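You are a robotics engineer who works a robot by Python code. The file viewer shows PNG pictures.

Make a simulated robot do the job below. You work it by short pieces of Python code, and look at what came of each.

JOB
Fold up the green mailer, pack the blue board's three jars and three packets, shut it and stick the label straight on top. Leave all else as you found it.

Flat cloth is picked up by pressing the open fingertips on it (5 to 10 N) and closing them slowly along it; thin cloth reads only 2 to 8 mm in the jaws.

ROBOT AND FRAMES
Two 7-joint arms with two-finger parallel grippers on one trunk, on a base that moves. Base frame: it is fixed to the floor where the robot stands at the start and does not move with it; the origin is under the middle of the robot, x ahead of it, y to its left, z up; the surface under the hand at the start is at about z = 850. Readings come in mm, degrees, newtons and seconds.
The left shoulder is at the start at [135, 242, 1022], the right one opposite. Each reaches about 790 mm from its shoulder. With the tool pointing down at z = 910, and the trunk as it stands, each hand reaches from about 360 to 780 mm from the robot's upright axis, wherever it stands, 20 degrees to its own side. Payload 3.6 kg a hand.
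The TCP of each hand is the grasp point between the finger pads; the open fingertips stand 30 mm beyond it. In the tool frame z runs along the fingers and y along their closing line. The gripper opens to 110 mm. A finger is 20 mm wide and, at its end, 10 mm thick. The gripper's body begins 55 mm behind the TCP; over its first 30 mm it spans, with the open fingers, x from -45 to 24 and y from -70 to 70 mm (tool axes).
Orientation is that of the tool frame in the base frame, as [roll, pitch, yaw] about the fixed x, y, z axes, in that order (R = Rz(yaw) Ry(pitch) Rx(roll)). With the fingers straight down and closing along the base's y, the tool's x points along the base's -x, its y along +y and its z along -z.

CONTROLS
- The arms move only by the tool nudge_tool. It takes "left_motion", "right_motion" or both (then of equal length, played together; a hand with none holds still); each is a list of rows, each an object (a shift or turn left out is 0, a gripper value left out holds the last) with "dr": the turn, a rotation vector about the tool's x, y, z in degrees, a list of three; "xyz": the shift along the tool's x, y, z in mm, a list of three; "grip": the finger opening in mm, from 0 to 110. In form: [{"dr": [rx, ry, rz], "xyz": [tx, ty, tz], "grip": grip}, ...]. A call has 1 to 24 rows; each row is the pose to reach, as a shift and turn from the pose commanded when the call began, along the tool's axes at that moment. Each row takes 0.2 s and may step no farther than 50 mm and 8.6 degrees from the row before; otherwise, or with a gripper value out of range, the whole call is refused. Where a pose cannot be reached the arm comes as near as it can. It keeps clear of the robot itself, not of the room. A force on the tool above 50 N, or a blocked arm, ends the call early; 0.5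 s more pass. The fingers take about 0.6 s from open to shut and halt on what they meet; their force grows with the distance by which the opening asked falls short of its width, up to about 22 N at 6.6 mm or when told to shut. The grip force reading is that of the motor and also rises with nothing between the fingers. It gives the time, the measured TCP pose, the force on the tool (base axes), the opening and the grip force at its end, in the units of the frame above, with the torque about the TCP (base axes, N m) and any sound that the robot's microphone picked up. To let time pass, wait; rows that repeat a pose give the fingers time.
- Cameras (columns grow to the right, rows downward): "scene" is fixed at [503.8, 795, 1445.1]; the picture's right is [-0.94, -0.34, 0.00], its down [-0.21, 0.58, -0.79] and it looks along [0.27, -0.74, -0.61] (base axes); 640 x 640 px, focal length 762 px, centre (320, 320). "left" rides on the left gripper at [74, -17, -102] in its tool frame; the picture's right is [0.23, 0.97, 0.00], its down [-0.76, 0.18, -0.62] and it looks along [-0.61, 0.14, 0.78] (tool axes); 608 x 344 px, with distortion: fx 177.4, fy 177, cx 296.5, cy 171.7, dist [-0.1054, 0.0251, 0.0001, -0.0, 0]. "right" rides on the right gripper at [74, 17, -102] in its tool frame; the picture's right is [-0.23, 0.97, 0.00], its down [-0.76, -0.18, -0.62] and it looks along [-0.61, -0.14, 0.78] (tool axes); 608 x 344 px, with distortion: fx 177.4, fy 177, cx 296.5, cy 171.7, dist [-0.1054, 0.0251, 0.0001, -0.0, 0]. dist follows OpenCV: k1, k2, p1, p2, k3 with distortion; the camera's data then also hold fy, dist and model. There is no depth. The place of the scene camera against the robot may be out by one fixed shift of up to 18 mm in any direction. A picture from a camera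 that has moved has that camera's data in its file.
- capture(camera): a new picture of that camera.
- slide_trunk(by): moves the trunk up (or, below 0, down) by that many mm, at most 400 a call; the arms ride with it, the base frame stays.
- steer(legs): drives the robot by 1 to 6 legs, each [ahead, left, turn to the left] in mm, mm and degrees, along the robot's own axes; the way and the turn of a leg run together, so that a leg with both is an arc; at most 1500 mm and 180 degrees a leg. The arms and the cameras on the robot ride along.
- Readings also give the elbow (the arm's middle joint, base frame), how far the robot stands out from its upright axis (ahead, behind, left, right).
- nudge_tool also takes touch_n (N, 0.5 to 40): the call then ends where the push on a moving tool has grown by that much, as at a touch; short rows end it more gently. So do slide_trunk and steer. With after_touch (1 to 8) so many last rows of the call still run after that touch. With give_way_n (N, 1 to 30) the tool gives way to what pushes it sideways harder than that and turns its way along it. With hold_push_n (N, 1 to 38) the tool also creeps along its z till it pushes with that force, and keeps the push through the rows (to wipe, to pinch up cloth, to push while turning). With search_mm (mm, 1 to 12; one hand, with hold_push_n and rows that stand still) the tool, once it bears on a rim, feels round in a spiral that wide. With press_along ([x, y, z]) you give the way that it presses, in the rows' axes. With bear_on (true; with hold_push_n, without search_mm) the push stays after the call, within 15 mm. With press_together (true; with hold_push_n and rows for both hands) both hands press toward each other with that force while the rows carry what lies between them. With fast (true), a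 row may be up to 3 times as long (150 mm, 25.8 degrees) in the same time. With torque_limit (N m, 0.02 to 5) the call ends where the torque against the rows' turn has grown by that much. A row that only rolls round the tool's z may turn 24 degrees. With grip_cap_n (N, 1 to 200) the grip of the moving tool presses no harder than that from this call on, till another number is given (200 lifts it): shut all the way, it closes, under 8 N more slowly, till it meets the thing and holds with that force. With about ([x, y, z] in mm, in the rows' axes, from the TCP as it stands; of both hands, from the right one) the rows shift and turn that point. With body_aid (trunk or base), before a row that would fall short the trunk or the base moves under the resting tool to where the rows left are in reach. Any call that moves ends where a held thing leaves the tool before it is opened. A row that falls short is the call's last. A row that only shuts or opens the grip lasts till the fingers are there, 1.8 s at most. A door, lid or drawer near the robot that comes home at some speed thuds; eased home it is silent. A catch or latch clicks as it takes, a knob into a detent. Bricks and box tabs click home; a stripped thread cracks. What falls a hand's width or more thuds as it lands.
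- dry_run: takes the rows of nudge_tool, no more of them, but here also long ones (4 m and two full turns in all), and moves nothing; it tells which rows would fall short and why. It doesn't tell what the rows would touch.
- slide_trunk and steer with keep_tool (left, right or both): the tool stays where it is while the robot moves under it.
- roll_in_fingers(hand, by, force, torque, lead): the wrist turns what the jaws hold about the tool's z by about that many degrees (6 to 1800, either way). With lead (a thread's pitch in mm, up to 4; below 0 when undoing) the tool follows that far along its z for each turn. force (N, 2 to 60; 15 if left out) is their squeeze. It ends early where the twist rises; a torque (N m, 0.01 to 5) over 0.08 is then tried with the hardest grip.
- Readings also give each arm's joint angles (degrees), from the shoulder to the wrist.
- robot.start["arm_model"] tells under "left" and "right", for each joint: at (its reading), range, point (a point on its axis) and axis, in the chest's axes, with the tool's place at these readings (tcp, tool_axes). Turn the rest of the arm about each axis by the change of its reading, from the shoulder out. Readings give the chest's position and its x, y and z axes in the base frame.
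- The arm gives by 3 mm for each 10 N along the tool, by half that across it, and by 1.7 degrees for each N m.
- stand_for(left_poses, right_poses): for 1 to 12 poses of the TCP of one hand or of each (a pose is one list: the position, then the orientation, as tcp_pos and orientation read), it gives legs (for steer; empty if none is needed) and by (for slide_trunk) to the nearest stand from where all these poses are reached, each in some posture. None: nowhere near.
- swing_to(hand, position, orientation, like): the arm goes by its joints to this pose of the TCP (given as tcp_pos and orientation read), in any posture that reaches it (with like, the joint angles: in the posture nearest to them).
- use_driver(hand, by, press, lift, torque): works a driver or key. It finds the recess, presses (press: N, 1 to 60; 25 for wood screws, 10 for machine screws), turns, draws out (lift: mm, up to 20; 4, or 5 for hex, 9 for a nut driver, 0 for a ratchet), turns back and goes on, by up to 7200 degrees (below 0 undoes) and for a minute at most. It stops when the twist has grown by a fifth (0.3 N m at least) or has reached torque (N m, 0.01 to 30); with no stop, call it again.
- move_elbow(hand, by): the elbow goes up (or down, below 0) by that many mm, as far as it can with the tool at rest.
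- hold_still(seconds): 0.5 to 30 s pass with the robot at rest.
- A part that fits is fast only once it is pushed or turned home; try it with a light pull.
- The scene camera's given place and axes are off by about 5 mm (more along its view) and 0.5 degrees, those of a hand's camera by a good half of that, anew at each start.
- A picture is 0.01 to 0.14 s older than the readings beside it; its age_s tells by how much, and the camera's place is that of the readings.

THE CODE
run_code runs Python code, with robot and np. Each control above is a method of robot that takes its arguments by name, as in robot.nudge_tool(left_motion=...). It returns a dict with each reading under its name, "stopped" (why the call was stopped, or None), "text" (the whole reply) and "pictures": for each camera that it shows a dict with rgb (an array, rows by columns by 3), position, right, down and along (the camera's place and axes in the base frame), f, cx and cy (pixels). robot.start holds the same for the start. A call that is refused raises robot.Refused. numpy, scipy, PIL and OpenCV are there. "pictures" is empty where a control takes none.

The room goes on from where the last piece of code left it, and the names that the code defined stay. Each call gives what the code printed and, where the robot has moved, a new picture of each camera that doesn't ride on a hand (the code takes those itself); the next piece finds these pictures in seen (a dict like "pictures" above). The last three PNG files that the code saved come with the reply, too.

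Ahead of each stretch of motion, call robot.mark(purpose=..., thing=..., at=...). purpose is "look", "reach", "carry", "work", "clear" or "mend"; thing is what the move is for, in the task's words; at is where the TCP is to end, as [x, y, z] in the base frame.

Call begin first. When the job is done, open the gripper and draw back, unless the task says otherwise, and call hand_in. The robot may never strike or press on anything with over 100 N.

Request:
begin()

```text
The code runs in /workdir/runs/start0.
time: 0.0
left_tcp_pos: [371.2, 350.7, 1005.7]
left_orientation: [-180.0, 0.1, -180.0]
left_contact_force: [-0.6, -0.6, -0.5]
left_torque: [0.0, -0.01, -0.01]
left_width: 109.8
left_gripper_force: 0.1
left_joint angles: [33.5, 134.2, 0.4, 128.8, 162.2, -92.2, 55.2]
left_elbow: [109.2, 466.7, 1242.1]
right_tcp_pos: [480.7, -28.2, 1033.0]
right_orientation: [180.0, -0.1, 180.0]
right_contact_force: [-0.1, -0.8, -0.4]
right_torque: [0.0, -0.01, -0.01]
right_width: 110.0
right_gripper_force: 0.0
right_joint angles: [143.5, 16.2, -95.4, 93.4, -93.9, 113.4, -140.9]
right_elbow: [390.2, -303.0, 1197.3]
trunk travel left (down, up): [-142.0, 621.0]
robot x, y, heading: [2.7, -0.3, -0.1]
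stands out: [540.0, 272.0, 543.0, 360.0]
chest position: [117.5, -0.4, 1029.0]
chest axes: [[0.9463, 0.0, -0.3234], [0.0, 1.0, -0.0001], [0.3234, 0.0001, 0.9463]]
at 0 s; pictures: scene
```

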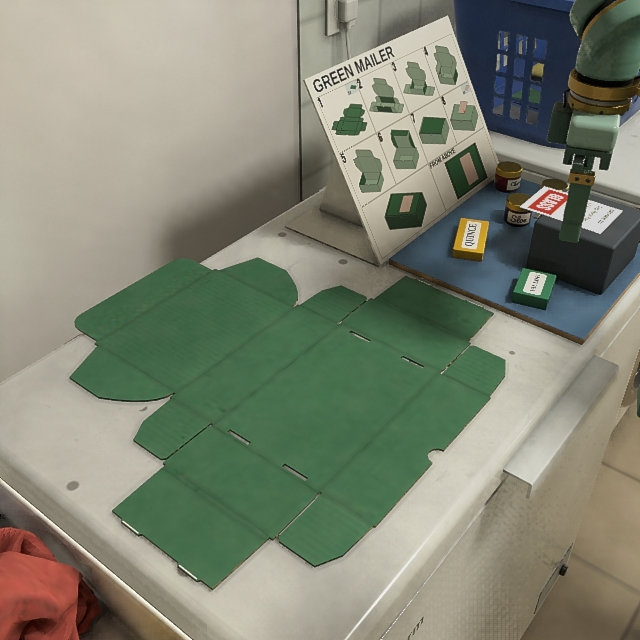

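```python
from PIL import Image
import cv2, os
print(robot.start.keys())
print(robot.start['arm_model'])
print(robot.start['text'])
P={}
for c in ['scene','left','right']:
    r=robot.capture(camera=c)
    P[c]=r['pictures'][c]
    print({k:v for k,v in P[c].items() if k!='rgb'})
    im=Image.fromarray(P[c]['rgb']); im.save(f'{c}0_raw.png')
for c in ['scene','left','right']:
    im=Image.fromarray(P[c]['rgb'])
    im.resize((im.width*2,im.height*2),Image.LANCZOS).save(f'{c}0.png')
```

```text
dict_keys(['stopped', 'text', 'time', 'left_tcp_pos', 'left_orientation', 'left_contact_force', 'left_torque', 'left_width', 'left_gripper_force', 'left_joint angles', 'left_elbow', 'right_tcp_pos', 'right_orientation', 'right_contact_force', 'right_torque', 'right_width', 'right_gripper_force', 'right_joint angles', 'right_elbow', 'trunk travel left (down, up)', 'robot x, y, heading', 'stands out', 'chest position', 'chest axes', 'pictures', 'arm_model'])
{'left': {'at': [33.49, 134.18, 0.44, 128.77, 162.24, -92.21, 55.22], 'range': [[-66.0, 170.0], [-23.0, 147.0], [-147.0, 147.0], [2.0, 144.0], [-164.0, 164.0], [-164.0, 164.0], [-172.0, 172.0]], 'point': [[19.3, 173.5, 0.1], [19.3, 241.6, 0.1], [-16.7, 308.7, 54.5], [-76.6, 465.1, 197.7], [11.7, 439.6, 227.5], [185.8, 350.8, 241.3], [203.6, 350.8, 189.2]], 'axis': [[0.0, -1.0, -0.0001], [0.8337, 0.0, 0.5523], [0.3849, -0.7171, -0.5811], [0.4024, 0.697, -0.5936], [-0.8886, 0.4532, -0.0702], [-0.8344, -0.4949, 0.2427], [-0.324, -0.0005, 0.9461]], 'slides': [False, False, False, False, False, False, False], 'tcp': [247.3, 350.9, 61.5], 'tool_axes': [[-0.9461, -0.0009, -0.324], [-0.001, 1.0, 0.0001], [0.324, 0.0005, -0.9461]]}, 'right': {'at': [143.51, 16.19, -95.43, 93.41, -93.85, 113.4, -140.9], 'range': [[-66.0, 170.0], [-23.0, 147.0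], [-147.0, 147.0], [2.0, 144.0], [-164.0, 164.0], [-164.0, 164.0], [-172.0, 172.0]], 'point': [[19.3, -173.8, 0.1], [19.3, -241.9, 0.1], [72.7, -268.0, 72.4], [204.4, -301.0, 245.9], [240.5, -218.0, 279.9], [280.9, -27.8, 303.5], [298.7, -27.8, 251.5]], 'axis': [[0.0, -1.0, -0.0001], [0.8043, 0.0001, -0.5942], [0.5706, -0.2789, 0.7724], [-0.785, 0.0908, 0.6128], [0.2067, 0.9709, 0.1209], [-0.3555, 0.6718, -0.6499], [0.3231, 0.0, -0.9464]], 'slides': [False, False, False, False, False, False, False], 'tcp': [342.3, -27.8, 123.7], 'tool_axes': [[-0.9464, -0.0003, -0.3231], [-0.0003, 1.0, -0.0001], [0.3231, 0.0, -0.9464]]}}
time: 0.0
left_tcp_pos: [371.2, 350.7, 1005.7]
left_orientation: [-180.0, 0.1, -180.0]
left_contact_force: [-0.6, -0.6, -0.5]
left_torque: [0.0, -0.01, -0.01]
left_width: 109.8
left_gripper_force: 0.1
left_joint angles: [33.5, 134.2, 0.4, 128.8, 162.2, -92.2, 55.2]
left_elbow: [109.2, 466.7, 1242.1]
right_tcp_pos: [480.7, -28.2, 1033.0]
right_orientation: [180.0, -0.1, 180.0]
right_contact_force: [-0.1, -0.8, -0.4]
right_torque: [0.0, -0.01, -0.01]
right_width: 110.0
right_gripper_force: 0.0
right_joint angles: [143.5, 16.2, -95.4, 93.4, -93.9, 113.4, -140.9]
right_elbow: [390.2, -303.0, 1197.3]
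trunk travel left (down, up): [-142.0, 621.0]
robot x, y, heading: [2.7, -0.3, -0.1]
stands out: [540.0, 272.0, 543.0, 360.0]
chest position: [117.5, -0.4, 1029.0]
chest axes: [[0.9463, 0.0, -0.3234], [0.0, 1.0, -0.0001], [0.3234, 0.0001, 0.9463]]
{'position': array([ 503.8,  795. , 1445.1]), 'right': array([-0.9414, -0.3372,  0.    ]), 'down': array([-0.2062,  0.5758, -0.7911]), 'along': array([ 0.2668, -0.7448, -0.6117]), 'f': 762.5, 'cx': 320.0, 'cy': 320.0, 'age_s': 0.033}
{'position': array([ 297.8,  334. , 1109.7]), 'right': array([-2.275e-01,  9.737e-01,  2.000e-04]), 'down': array([0.7614, 0.1778, 0.6235]), 'along': array([ 0.6071,  0.142 , -0.7818]), 'f': 177.4, 'cx': 296.5, 'cy': 171.7, 'fy': 177.0, 'dist': array([-1.054e-01,  2.510e-02,  1.000e-04, -0.000e+00,  0.000e+00]), 'model': 'radial', 'age_s': 0.028}
{'position': array([ 408.1,  -10.8, 1136.9]), 'right': array([ 0.2256,  0.9742, -0.0014]), 'down': array([ 0.7628, -0.1758,  0.6222]), 'along': array([ 0.606 , -0.1415, -0.7828]), 'f': 177.4, 'cx': 296.5, 'cy': 171.7, 'fy': 177.0, 'dist': array([-1.054e-01,  2.510e-02,  1.000e-04, -0.000e+00,  0.000e+00]), 'model': 'radial', 'age_s': 0.039}
at 0 s; pictures: scene0.png, left0.png, right0.png
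```

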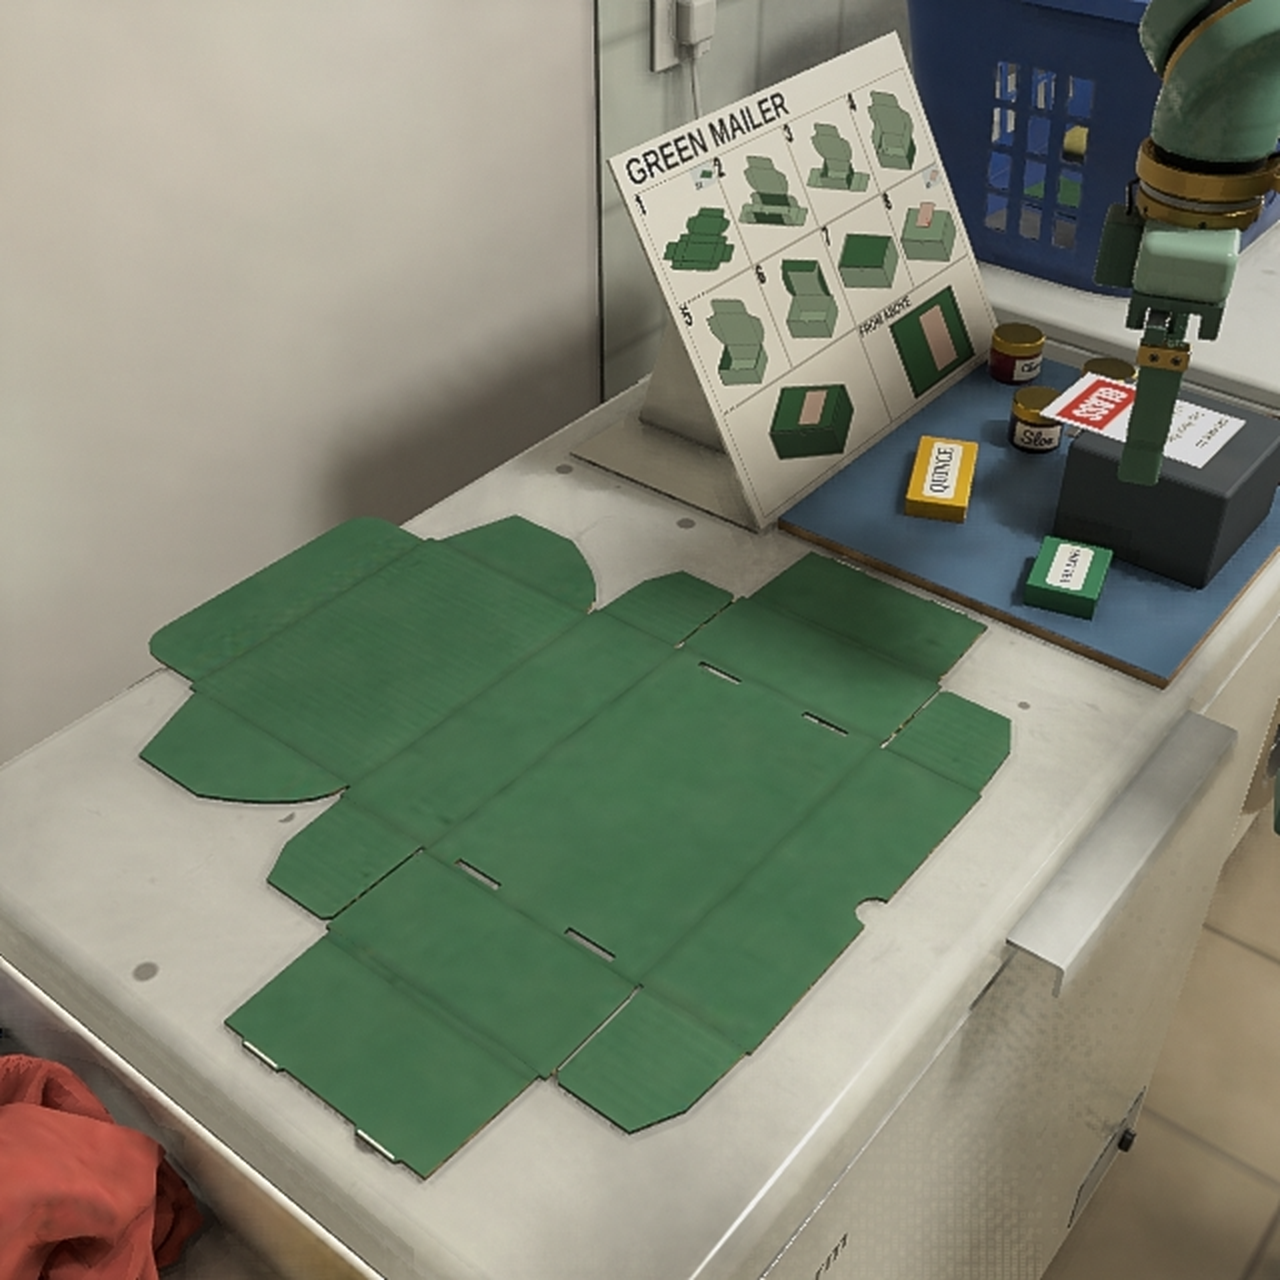

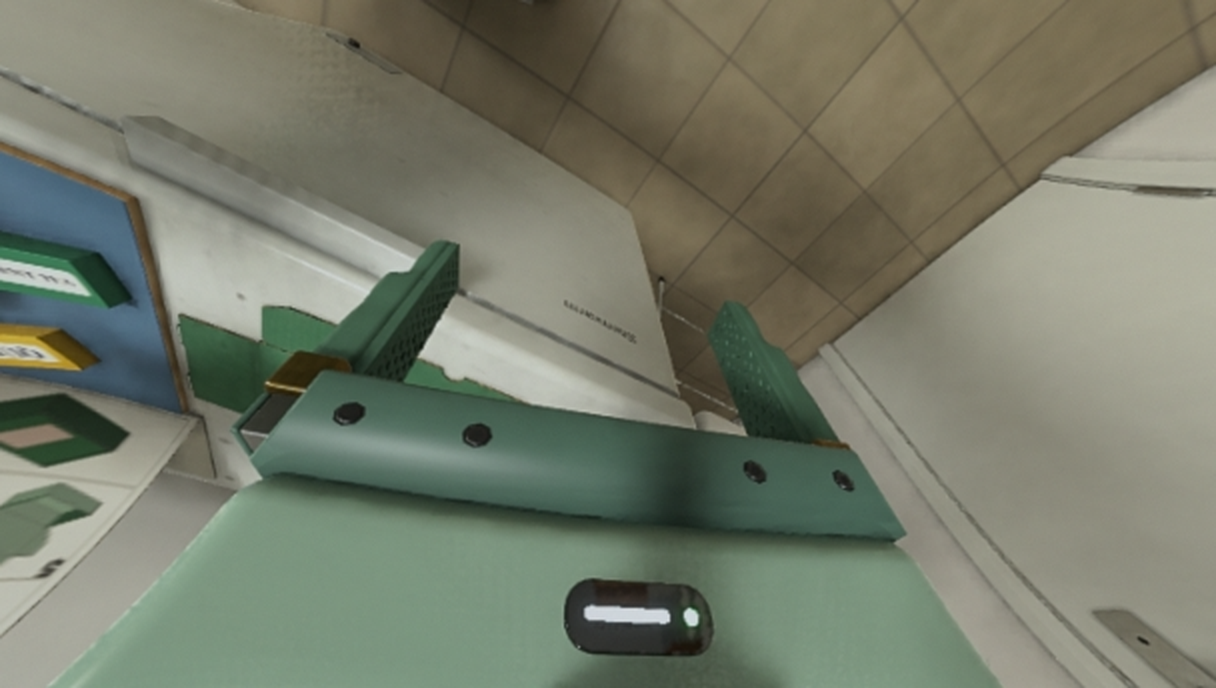

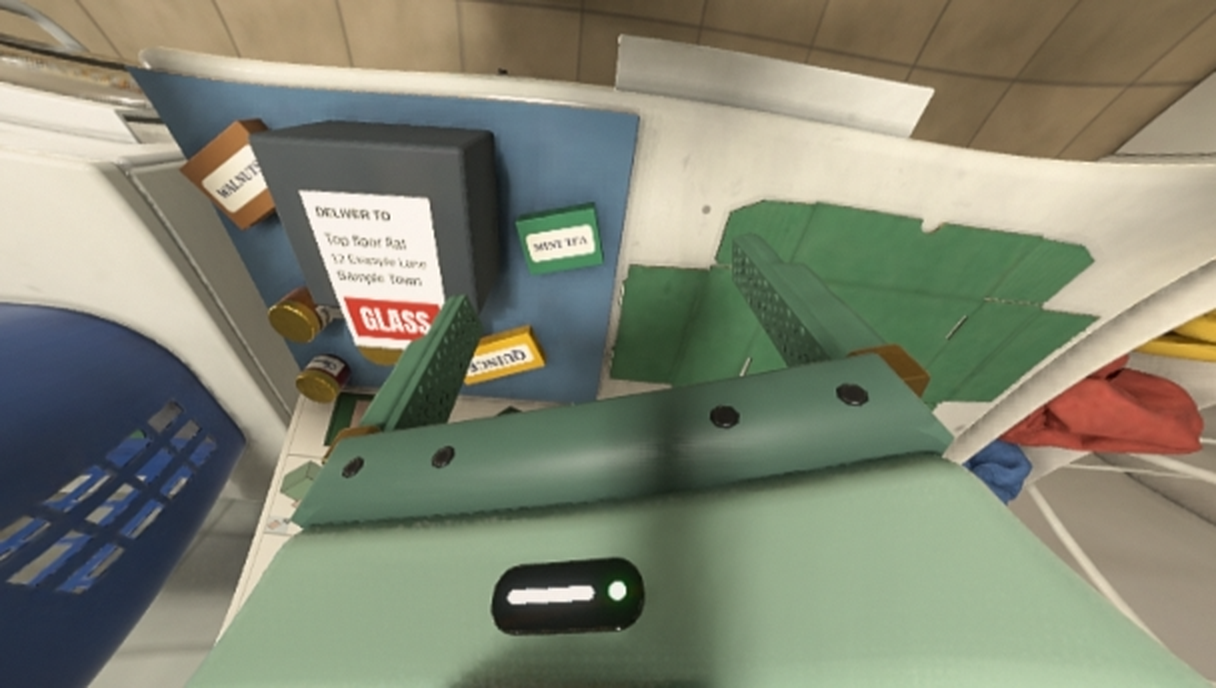

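```python
def avg(c,n=8):
    acc=None
    for i in range(n):
        p=robot.capture(camera=c)['pictures'][c]
        a=p['rgb'].astype(np.float32)
        acc=a if acc is None else acc+a
    p=dict(p); p['rgb']=np.clip(acc/n,0,255).astype(np.uint8)
    return p
S0=avg('scene',10)
img=S0['rgb']
src=np.float32([[304,78],[448,16],[499,177],[381,265]])
dst=np.float32([[0,0],[1300,0],[1300,1300],[0,1300]])
H=cv2.getPerspectiveTransform(src,dst)
Image.fromarray(cv2.warpPerspective(img,H,(1300,1300),flags=cv2.INTER_CUBIC)).save('card.png')
def ray(p,u,v):
    if 'dist' in p:
        K=np.array([[p['f'],0,p['cx']],[0,p['fy'],p['cy']],[0,0,1]])
        pts=cv2.undistortPointsIter(np.array([[[u,v]]],dtype=np.float64),K,np.array(p['dist']),None,None,(cv2.TERM_CRITERIA_COUNT|cv2.TERM_CRITERIA_EPS,100,1e-9))[0,0]
        x,y=pts
    else:
        x=(u-p['cx'])/p['f']; y=(v-p['cy'])/p['f']
    d=np.array(p['along'])+x*np.array(p['right'])+y*np.array(p['down'])
    return np.array(p['position'],float),d/np.linalg.norm(d)
def onz(p,u,v,z):
    o,d=ray(p,u,v); return o+d*(z-o[2])/d[2]
def proj(p,X):
    X=np.asarray(X,float); D=X-np.array(p['position'])
    zc=D@np.array(p['along']); x=D@np.array(p['right'])/zc; y=D@np.array(p['down'])/zc
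    if 'dist' in p:
        k1,k2,p1,p2,k3=p['dist']; r2=x*x+y*y; f=1+k1*r2+k2*r2**2+k3*r2**3
        xd=x*f+2*p1*x*y+p2*(r2+2*x*x); yd=y*f+p1*(r2+2*y*y)+2*p2*x*y
        u=p['cx']+p['f']*xd; v=p['cy']+p['fy']*yd
    else:
        u=p['cx']+p['f']*x; v=p['cy']+p['f']*y
    u=np.where(zc>0,u,-1e4)
    return np.stack([u,v],-1)
def ortho(p,z,x0,x1,y0,y1,s=2,grid=50):
    # picture: up=+x, left=+y
    xs=x1-np.arange(int((x1-x0)*s))/s; ys=y1-np.arange(int((y1-y0)*s))/s
    X,Y=np.meshgrid(xs,ys,indexing='ij')
    uv=proj(p,np.stack([X,Y,np.full_like(X,z)],-1)).astype(np.float32)
    o=cv2.remap(p['rgb'],uv[...,0],uv[...,1],cv2.INTER_CUBIC)
    o=np.ascontiguousarray(o)
    if grid:
        ov=o.copy()
        for x in range(int(np.ceil(x0/grid)*grid),int(x1)+1,grid):
            r=int((x1-x)*s); cv2.line(ov,(0,r),(o.shape[1],r),(255,0,0),1); cv2.putText(o,str(x),(2,r-2),0,0.45,(255,255,0),1);cv2.putText(ov,str(x),(2,r-2),0,0.45,(255,255,0),1)
        for y in range(int(np.ceil(y0/grid)*grid),int(y1)+1,grid):
            c=int((y1-y)*s); cv2.line(ov,(c,0),(c,o.shape[0]),(255,0,0),1); cv2.putText(o,str(y),(c+2,12),0,0.45,(255,255,0),1);cv2.putText(ov,str(y),(c+2,12),0,0.45,(255,255,0),1)
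        o=cv2.addWeighted(o,0.7,ov,0.3,0)
    return o
Image.fromarray(ortho(S0,850,350,1050,-400,500,1.6)).save('ortho.png')
```

```text
at 0 s; pictures: card.png, ortho.png
```

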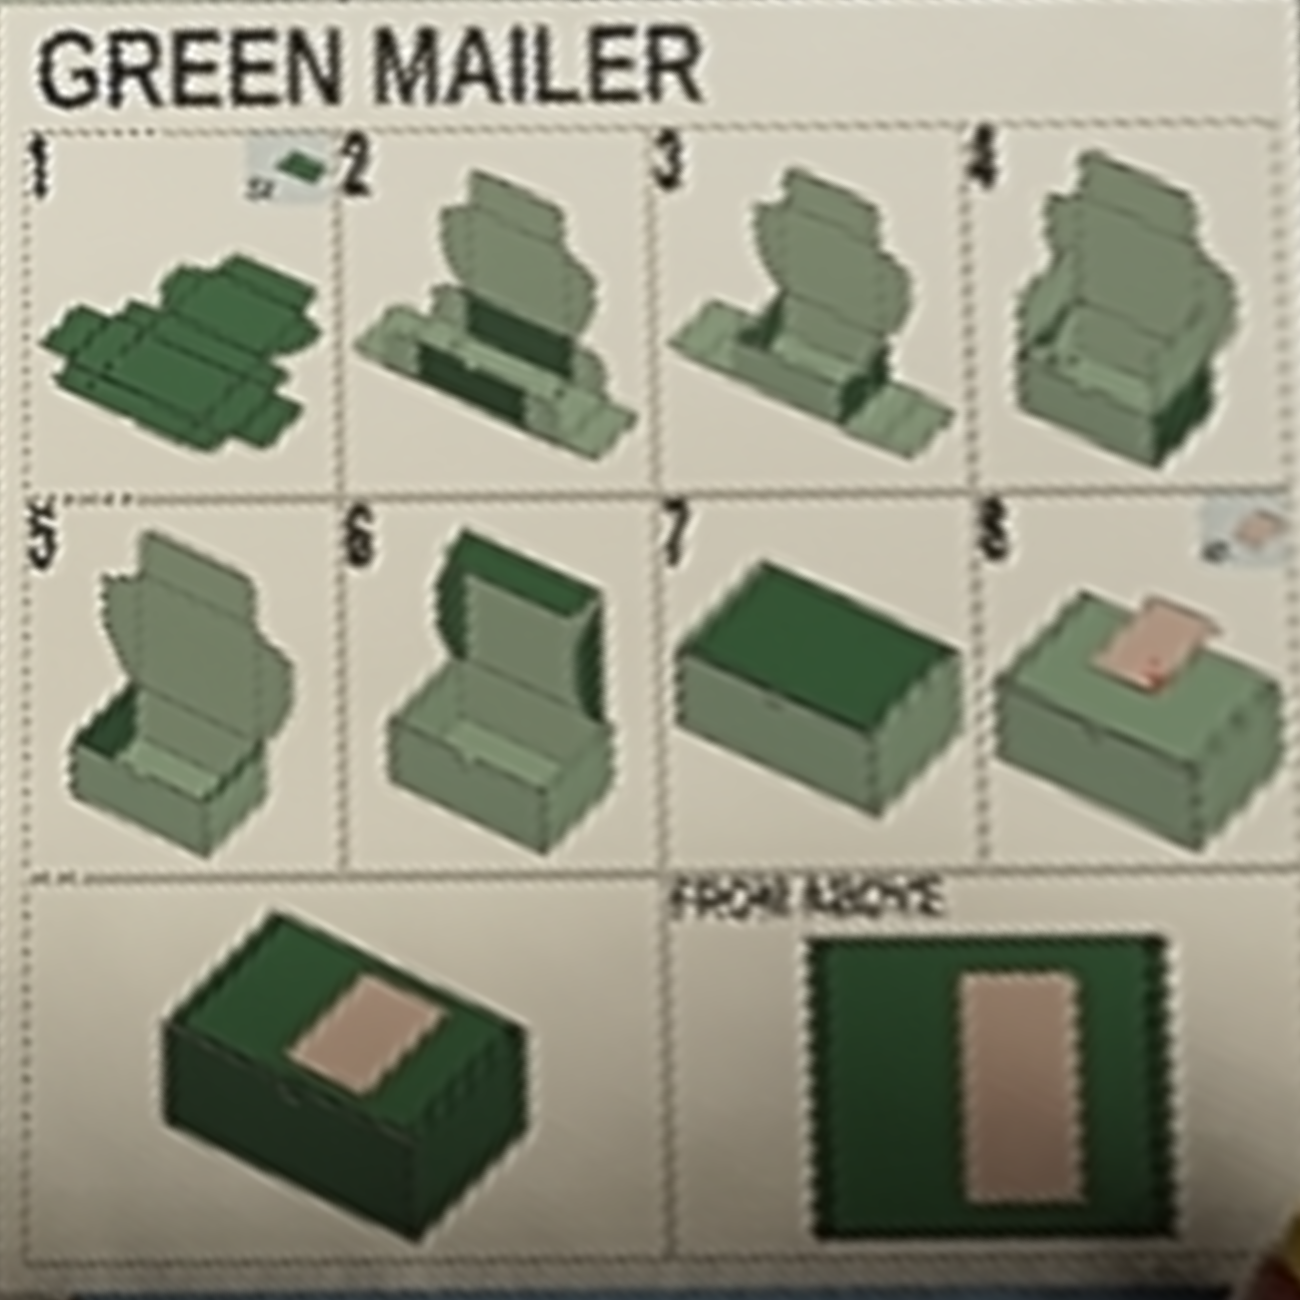

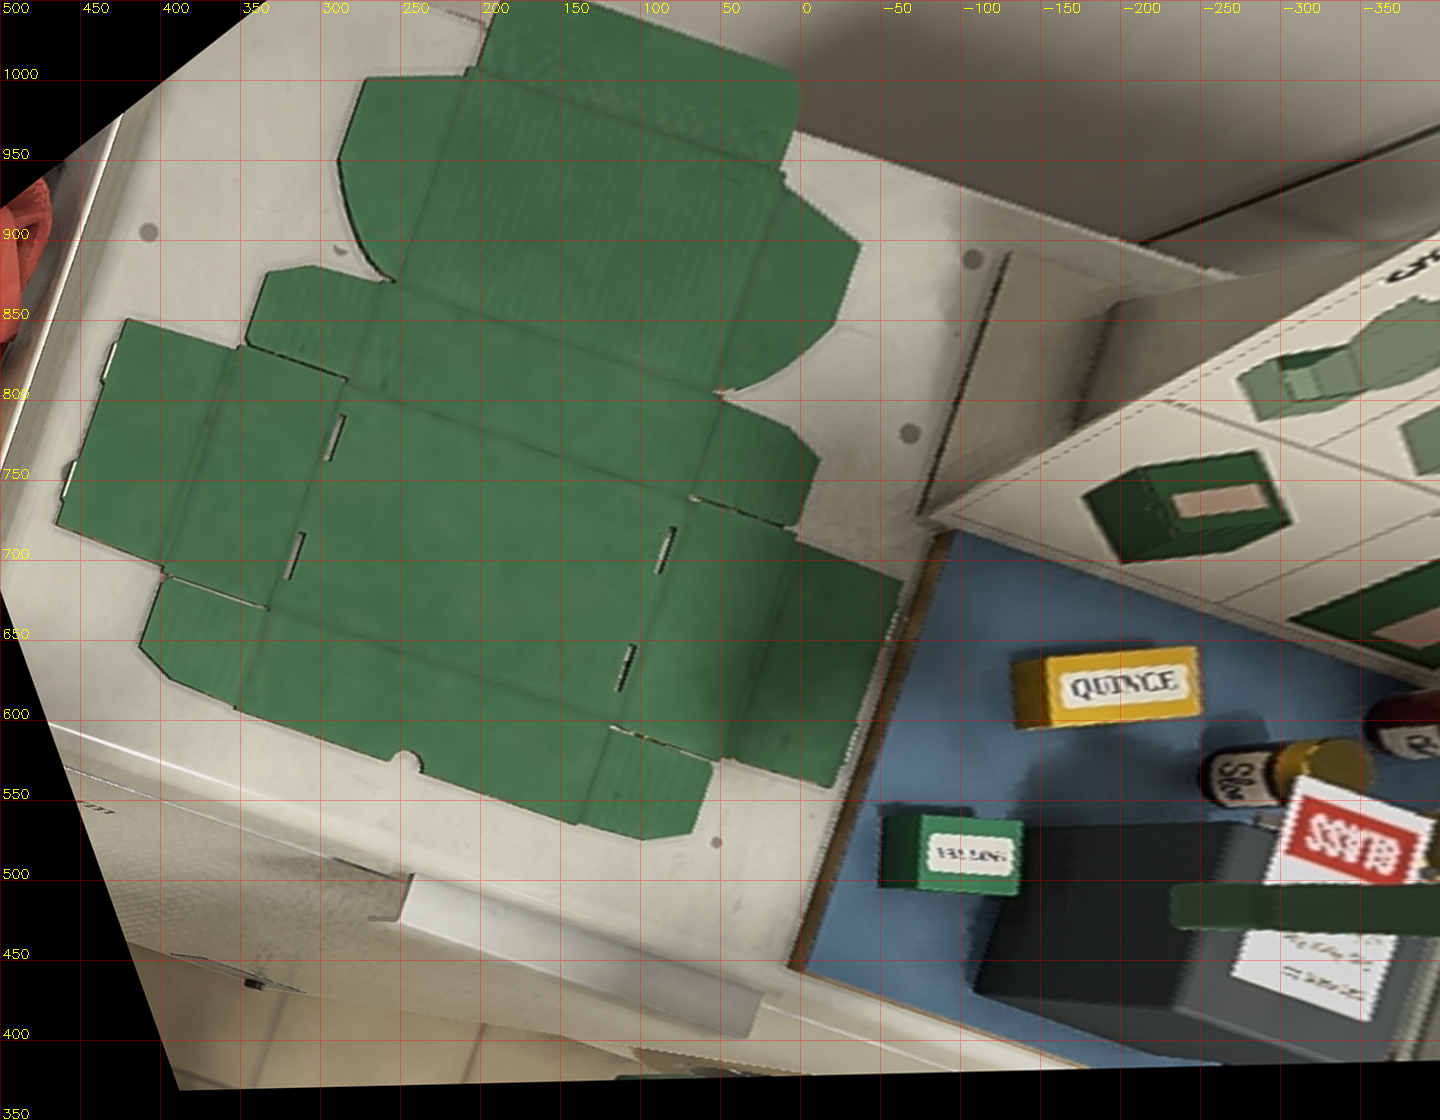

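```python
def crop(p,u0,v0,u1,v1,s,name,gamma=1.0,ticks=True):
    a=p['rgb'][v0:v1,u0:u1]
    if gamma!=1.0: a=(255*(a/255.)**gamma).astype(np.uint8)
    o=cv2.resize(a,None,fx=s,fy=s,interpolation=cv2.INTER_CUBIC)
    if ticks:
        st=10 if s>=4 else 20
        for u in range((u0//st+1)*st,u1,st):
            c=int((u-u0+0.5)*s); cv2.line(o,(c,0),(c,6),(255,0,0),1)
            if u%(2*st)==0: cv2.putText(o,str(u),(c-12,18),0,0.42,(255,0,0),1)
        for v in range((v0//st+1)*st,v1,st):
            c=int((v-v0+0.5)*s); cv2.line(o,(0,c),(6,c),(255,0,0),1)
            if v%(2*st)==0: cv2.putText(o,str(v),(8,c+4),0,0.42,(255,0,0),1)
    Image.fromarray(o).save(name)
crop(S0,100,400,400,600,5,'c1.png',0.8)
crop(S0,60,245,320,470,5,'c2.png',0.8)
crop(S0,280,260,530,500,5,'c3.png',0.8)
```

```text
at 0 s; pictures: c1.png, c2.png, c3.png
```

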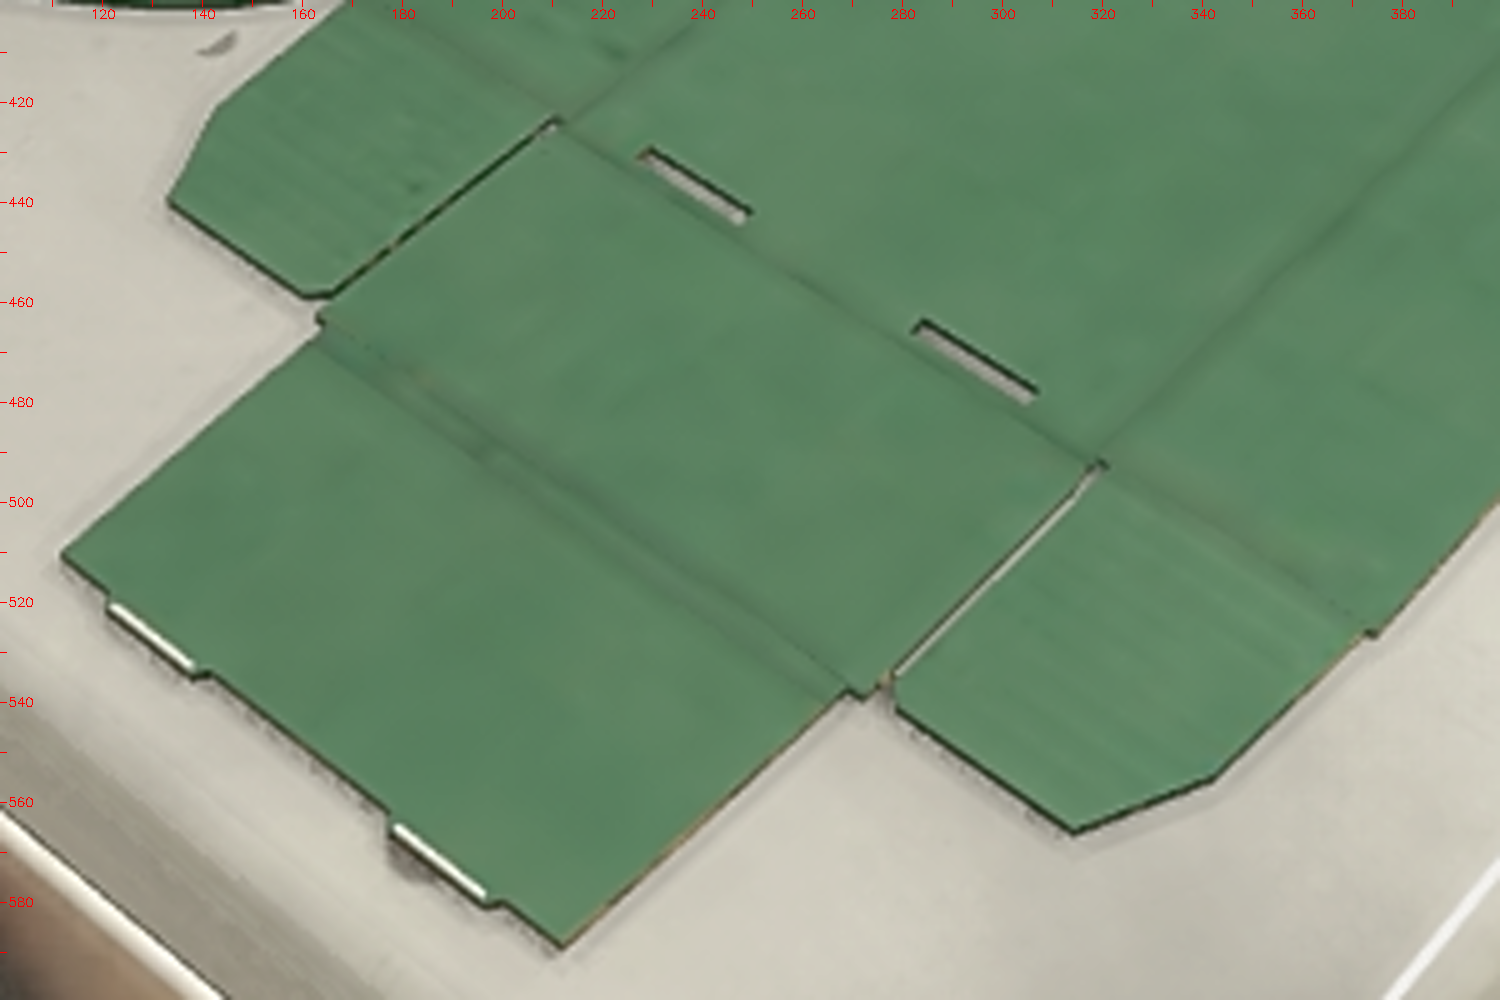

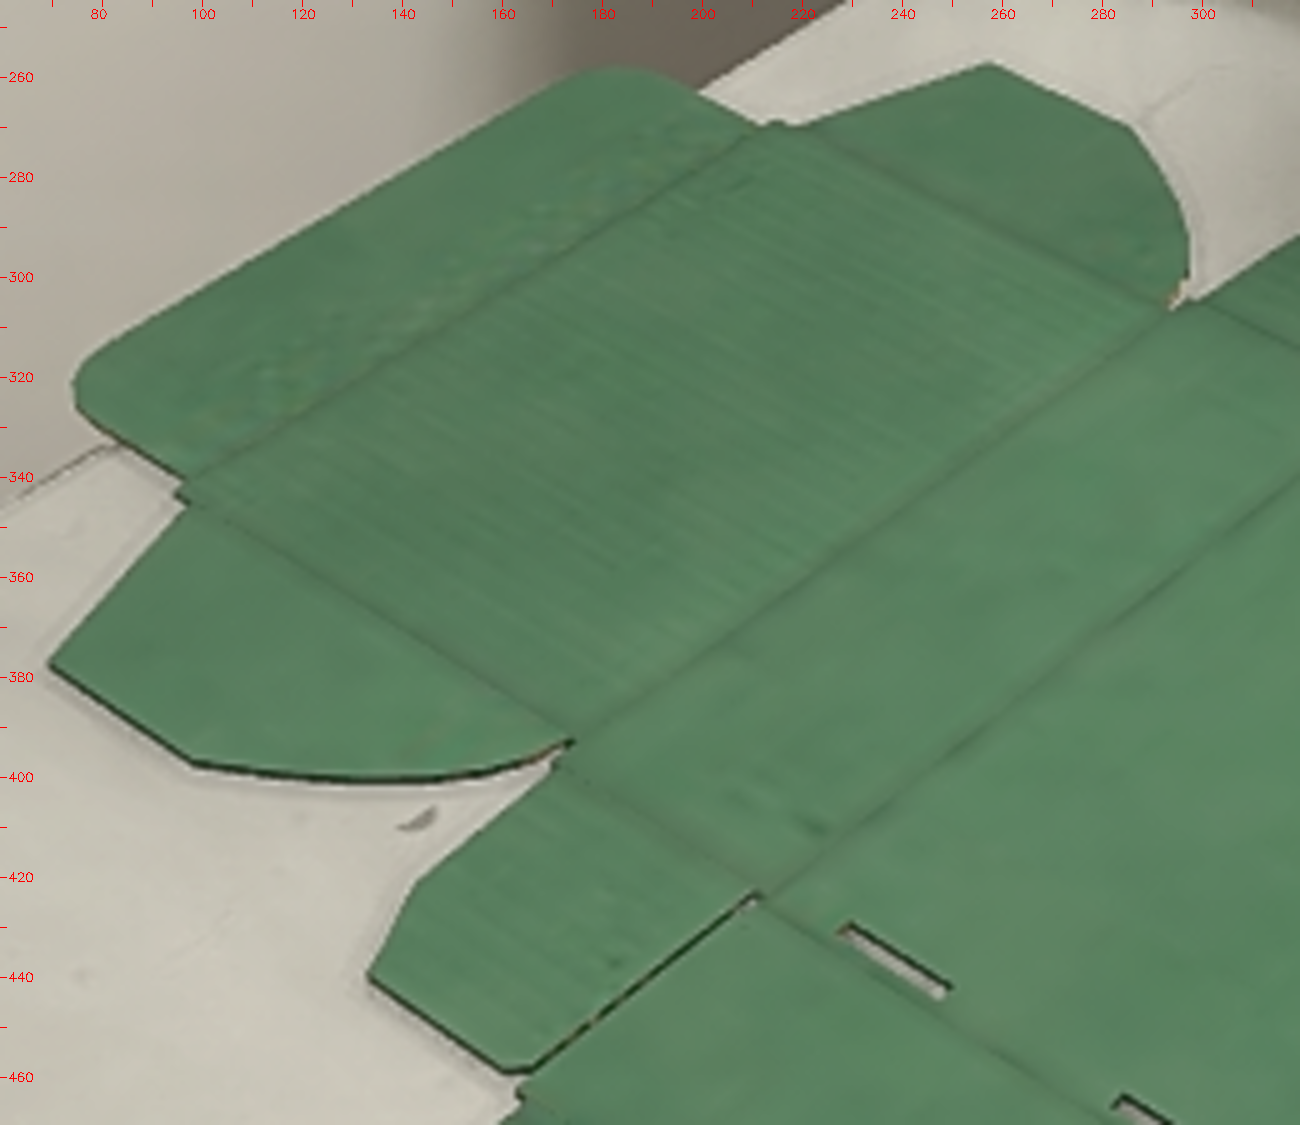

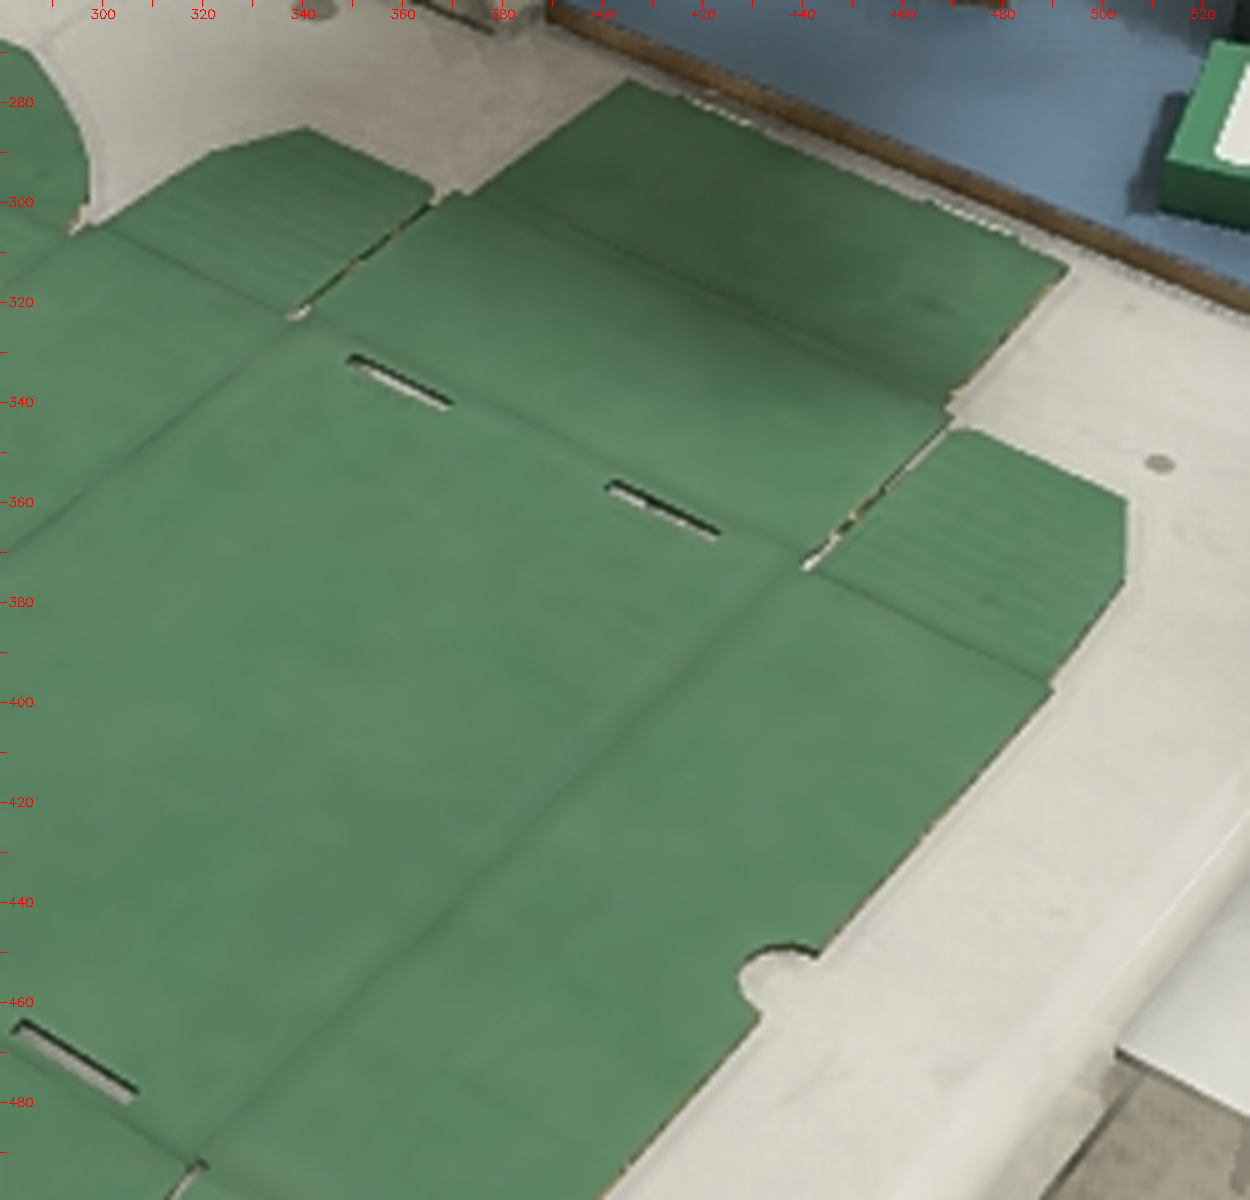

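```python
pairs={
'slit_back':((210.9,423.5),(337.5,323.3)),
'slit_front':((319.9,491.7),(440.5,373.3)),
'inner_far':((111.9,510.1),(405.5,275.5)),
'inner_near':((212.1,588.1),(493.1,312.9)),
'outer_far':((162.9,462.5),(370.9,297.7)),
'outer_near':((272.1,538.7),(470.5,342.9)),
'front_top':((374.9,526.1),(490.1,397.7)),
'fear1':((342.1,555.1),(504.5,375.7)),
'fear2':((314.3,565.5),(504.9,359.3)),
'fear3':((278.7,540.7),(473.1,345.1)),
'bear1':((143.1,420.7),(322.1,289.9)),
'bear2':((133.1,439.7),(341.1,284.9)),
'bear3':((160.5,458.5),(365.9,296.7)),
'wing1':((69.5,377.1),(257.5,257.1)),
'wing2':((98.5,396.7),(285.5,269.9)),
'lidfront':((94.7,343.1),(215.1,268.5)),
'lidhinge':((174.1,392.5),(293.5,306.1)),
}
Z=852
b=[onz(S0,*pairs[k][i],Z) for k in('slit_back','slit_front') for i in(0,1)]
C=np.mean(b,0); U=(b[0]-b[1]+b[2]-b[3]); U/=np.linalg.norm(U); V=np.array([U[1],-U[0],0])
V2=(b[0]+b[1]-b[2]-b[3]);V2/=np.linalg.norm(V2)
print(C,np.degrees(np.arctan2(V[1],V[0])),np.degrees(np.arctan2(V2[1],V2[0])))
for k,(l,r) in pairs.items():
    a=onz(S0,*l,Z)-C; c=onz(S0,*r,Z)-C
    print(f'{k:10s} L v={a@V:7.1f} u={a@U:7.1f}   R v={c@V:7.1f} u={c@U:7.1f}  mid u={(a+c)@U/2:5.1f}')
print('cam',(S0['position']-C)@V,(S0['position']-C)@U)
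R0=avg('right',8); L0=avg('left',8)
Image.fromarray(ortho(R0,850,300,850,-450,450,1.6)).save('orthoR.png')
Image.fromarray(ortho(L0,850,300,850,-450,450,1.6)).save('orthoL.png')
```

```text
[704.1321952  202.74886471 852.        ] -18.94767179801367 -18.82714775205115
slit_back  L v=   75.2 u=  112.7   R v=   75.8 u= -112.4  mid u=  0.2
slit_front L v=  -75.2 u=  112.0   R v=  -75.8 u= -112.3  mid u= -0.2
inner_far  L v=   67.0 u=  254.4   R v=   68.0 u= -255.5  mid u= -0.5
inner_near L v=  -68.3 u=  254.2   R v=  -67.3 u= -254.7  mid u= -0.3
outer_far  L v=   74.0 u=  182.9   R v=   74.9 u= -183.6  mid u= -0.3
outer_near L v=  -75.1 u=  182.8   R v=  -75.1 u= -183.2  mid u= -0.2
front_top  L v= -141.3 u=  111.7   R v= -141.0 u= -111.8  mid u= -0.1
fear1      L v= -136.6 u=  156.4   R v= -136.1 u= -155.2  mid u=  0.6
fear2      L v= -123.7 u=  180.7   R v= -122.6 u= -181.8  mid u= -0.6
fear3      L v=  -81.3 u=  180.6   R v=  -79.7 u= -181.5  mid u= -0.4
bear1      L v=  135.7 u=  155.7   R v=  136.4 u= -157.2  mid u= -0.7
bear2      L v=  122.4 u=  181.0   R v=  123.6 u= -182.3  mid u= -0.7
bear3      L v=   80.0 u=  180.7   R v=   81.4 u= -181.3  mid u= -0.3
wing1      L v=  256.6 u=  162.0   R v=  258.3 u= -162.7  mid u= -0.3
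wing2      L v=  203.9 u=  161.9   R v=  205.9 u= -162.9  mid u= -0.5
lidfront   L v=  283.8 u=  104.4   R v=  284.8 u= -104.2  mid u=  0.1
lidhinge   L v=  142.6 u=  104.1   R v=  142.8 u= -105.5  mid u= -0.7
cam -381.78389513402504 495.11155621343204
at 0 s; pictures: orthoR.png, orthoL.png
```

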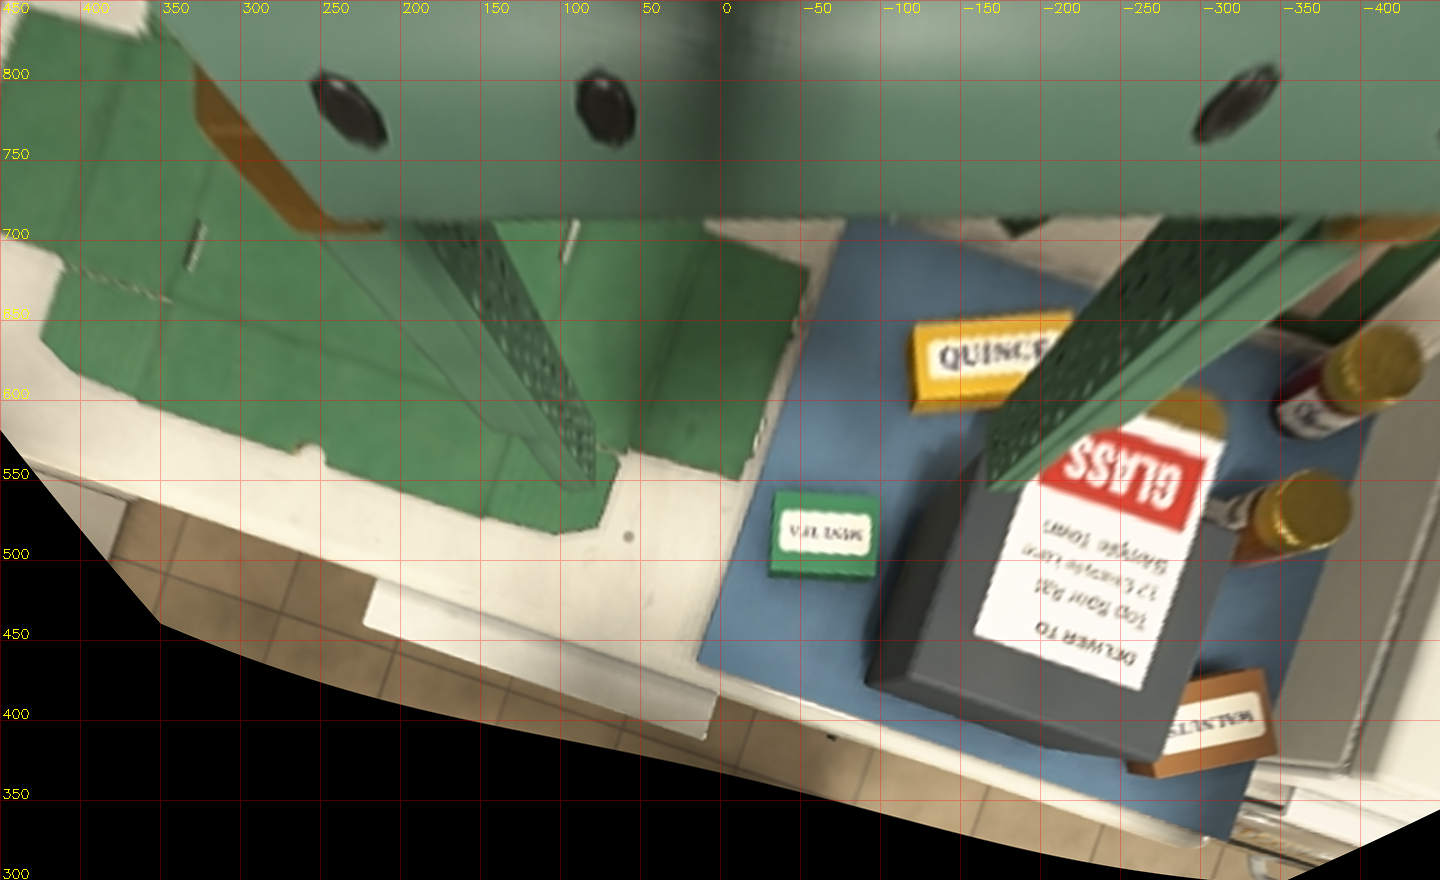

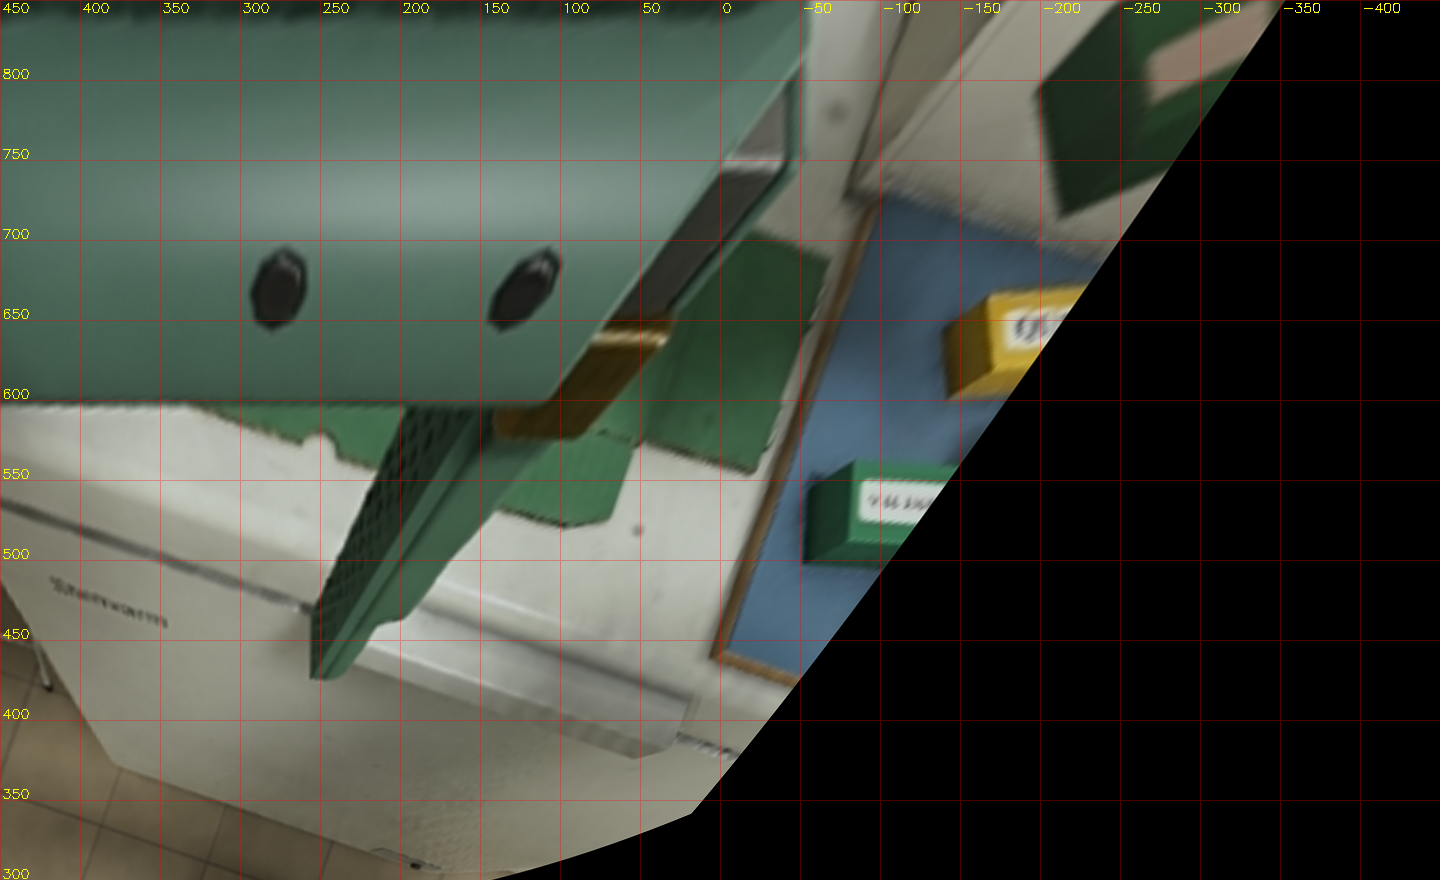

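```python
Image.fromarray(ortho(L0,0,-600,1200,-600,1400,0.6,200)).save('floorL.png')
Image.fromarray(ortho(R0,0,-600,1200,-800,1400,0.6,200)).save('floorR.png')
def tri(obs):
    A=np.zeros((3,3));b=np.zeros(3)
    for p,(u,v) in obs:
        o,d=ray(p,u,v); M=np.eye(3)-np.outer(d,d); A+=M; b+=M@o
    X=np.linalg.solve(A,b)
    return X,[float(np.linalg.norm(np.cross(X-ray(p,*uv)[0],ray(p,*uv)[1]))) for p,uv in obs]
crop(R0,40,0,330,220,5,'c1.png',0.9)
help(robot)
```

```text
Help on Robot in module __main__ object:

class Robot(builtins.object)
 |  Methods defined here:
 |
 |  __getattr__(self, name)
 |
 |  __init__(self)
 |      Initialize self.  See help(type(self)) for accurate signature.
 |
 |  ----------------------------------------------------------------------
 |  Data descriptors defined here:
 |
 |  __dict__
 |      dictionary for instance variables
 |
 |  __weakref__
 |      list of weak references to the object
 |
 |  ----------------------------------------------------------------------
 |  Data and other attributes defined here:
 |
 |  Refused = <class '__main__.Refused'>
at 0 s; pictures: floorL.png, floorR.png, c1.png
```

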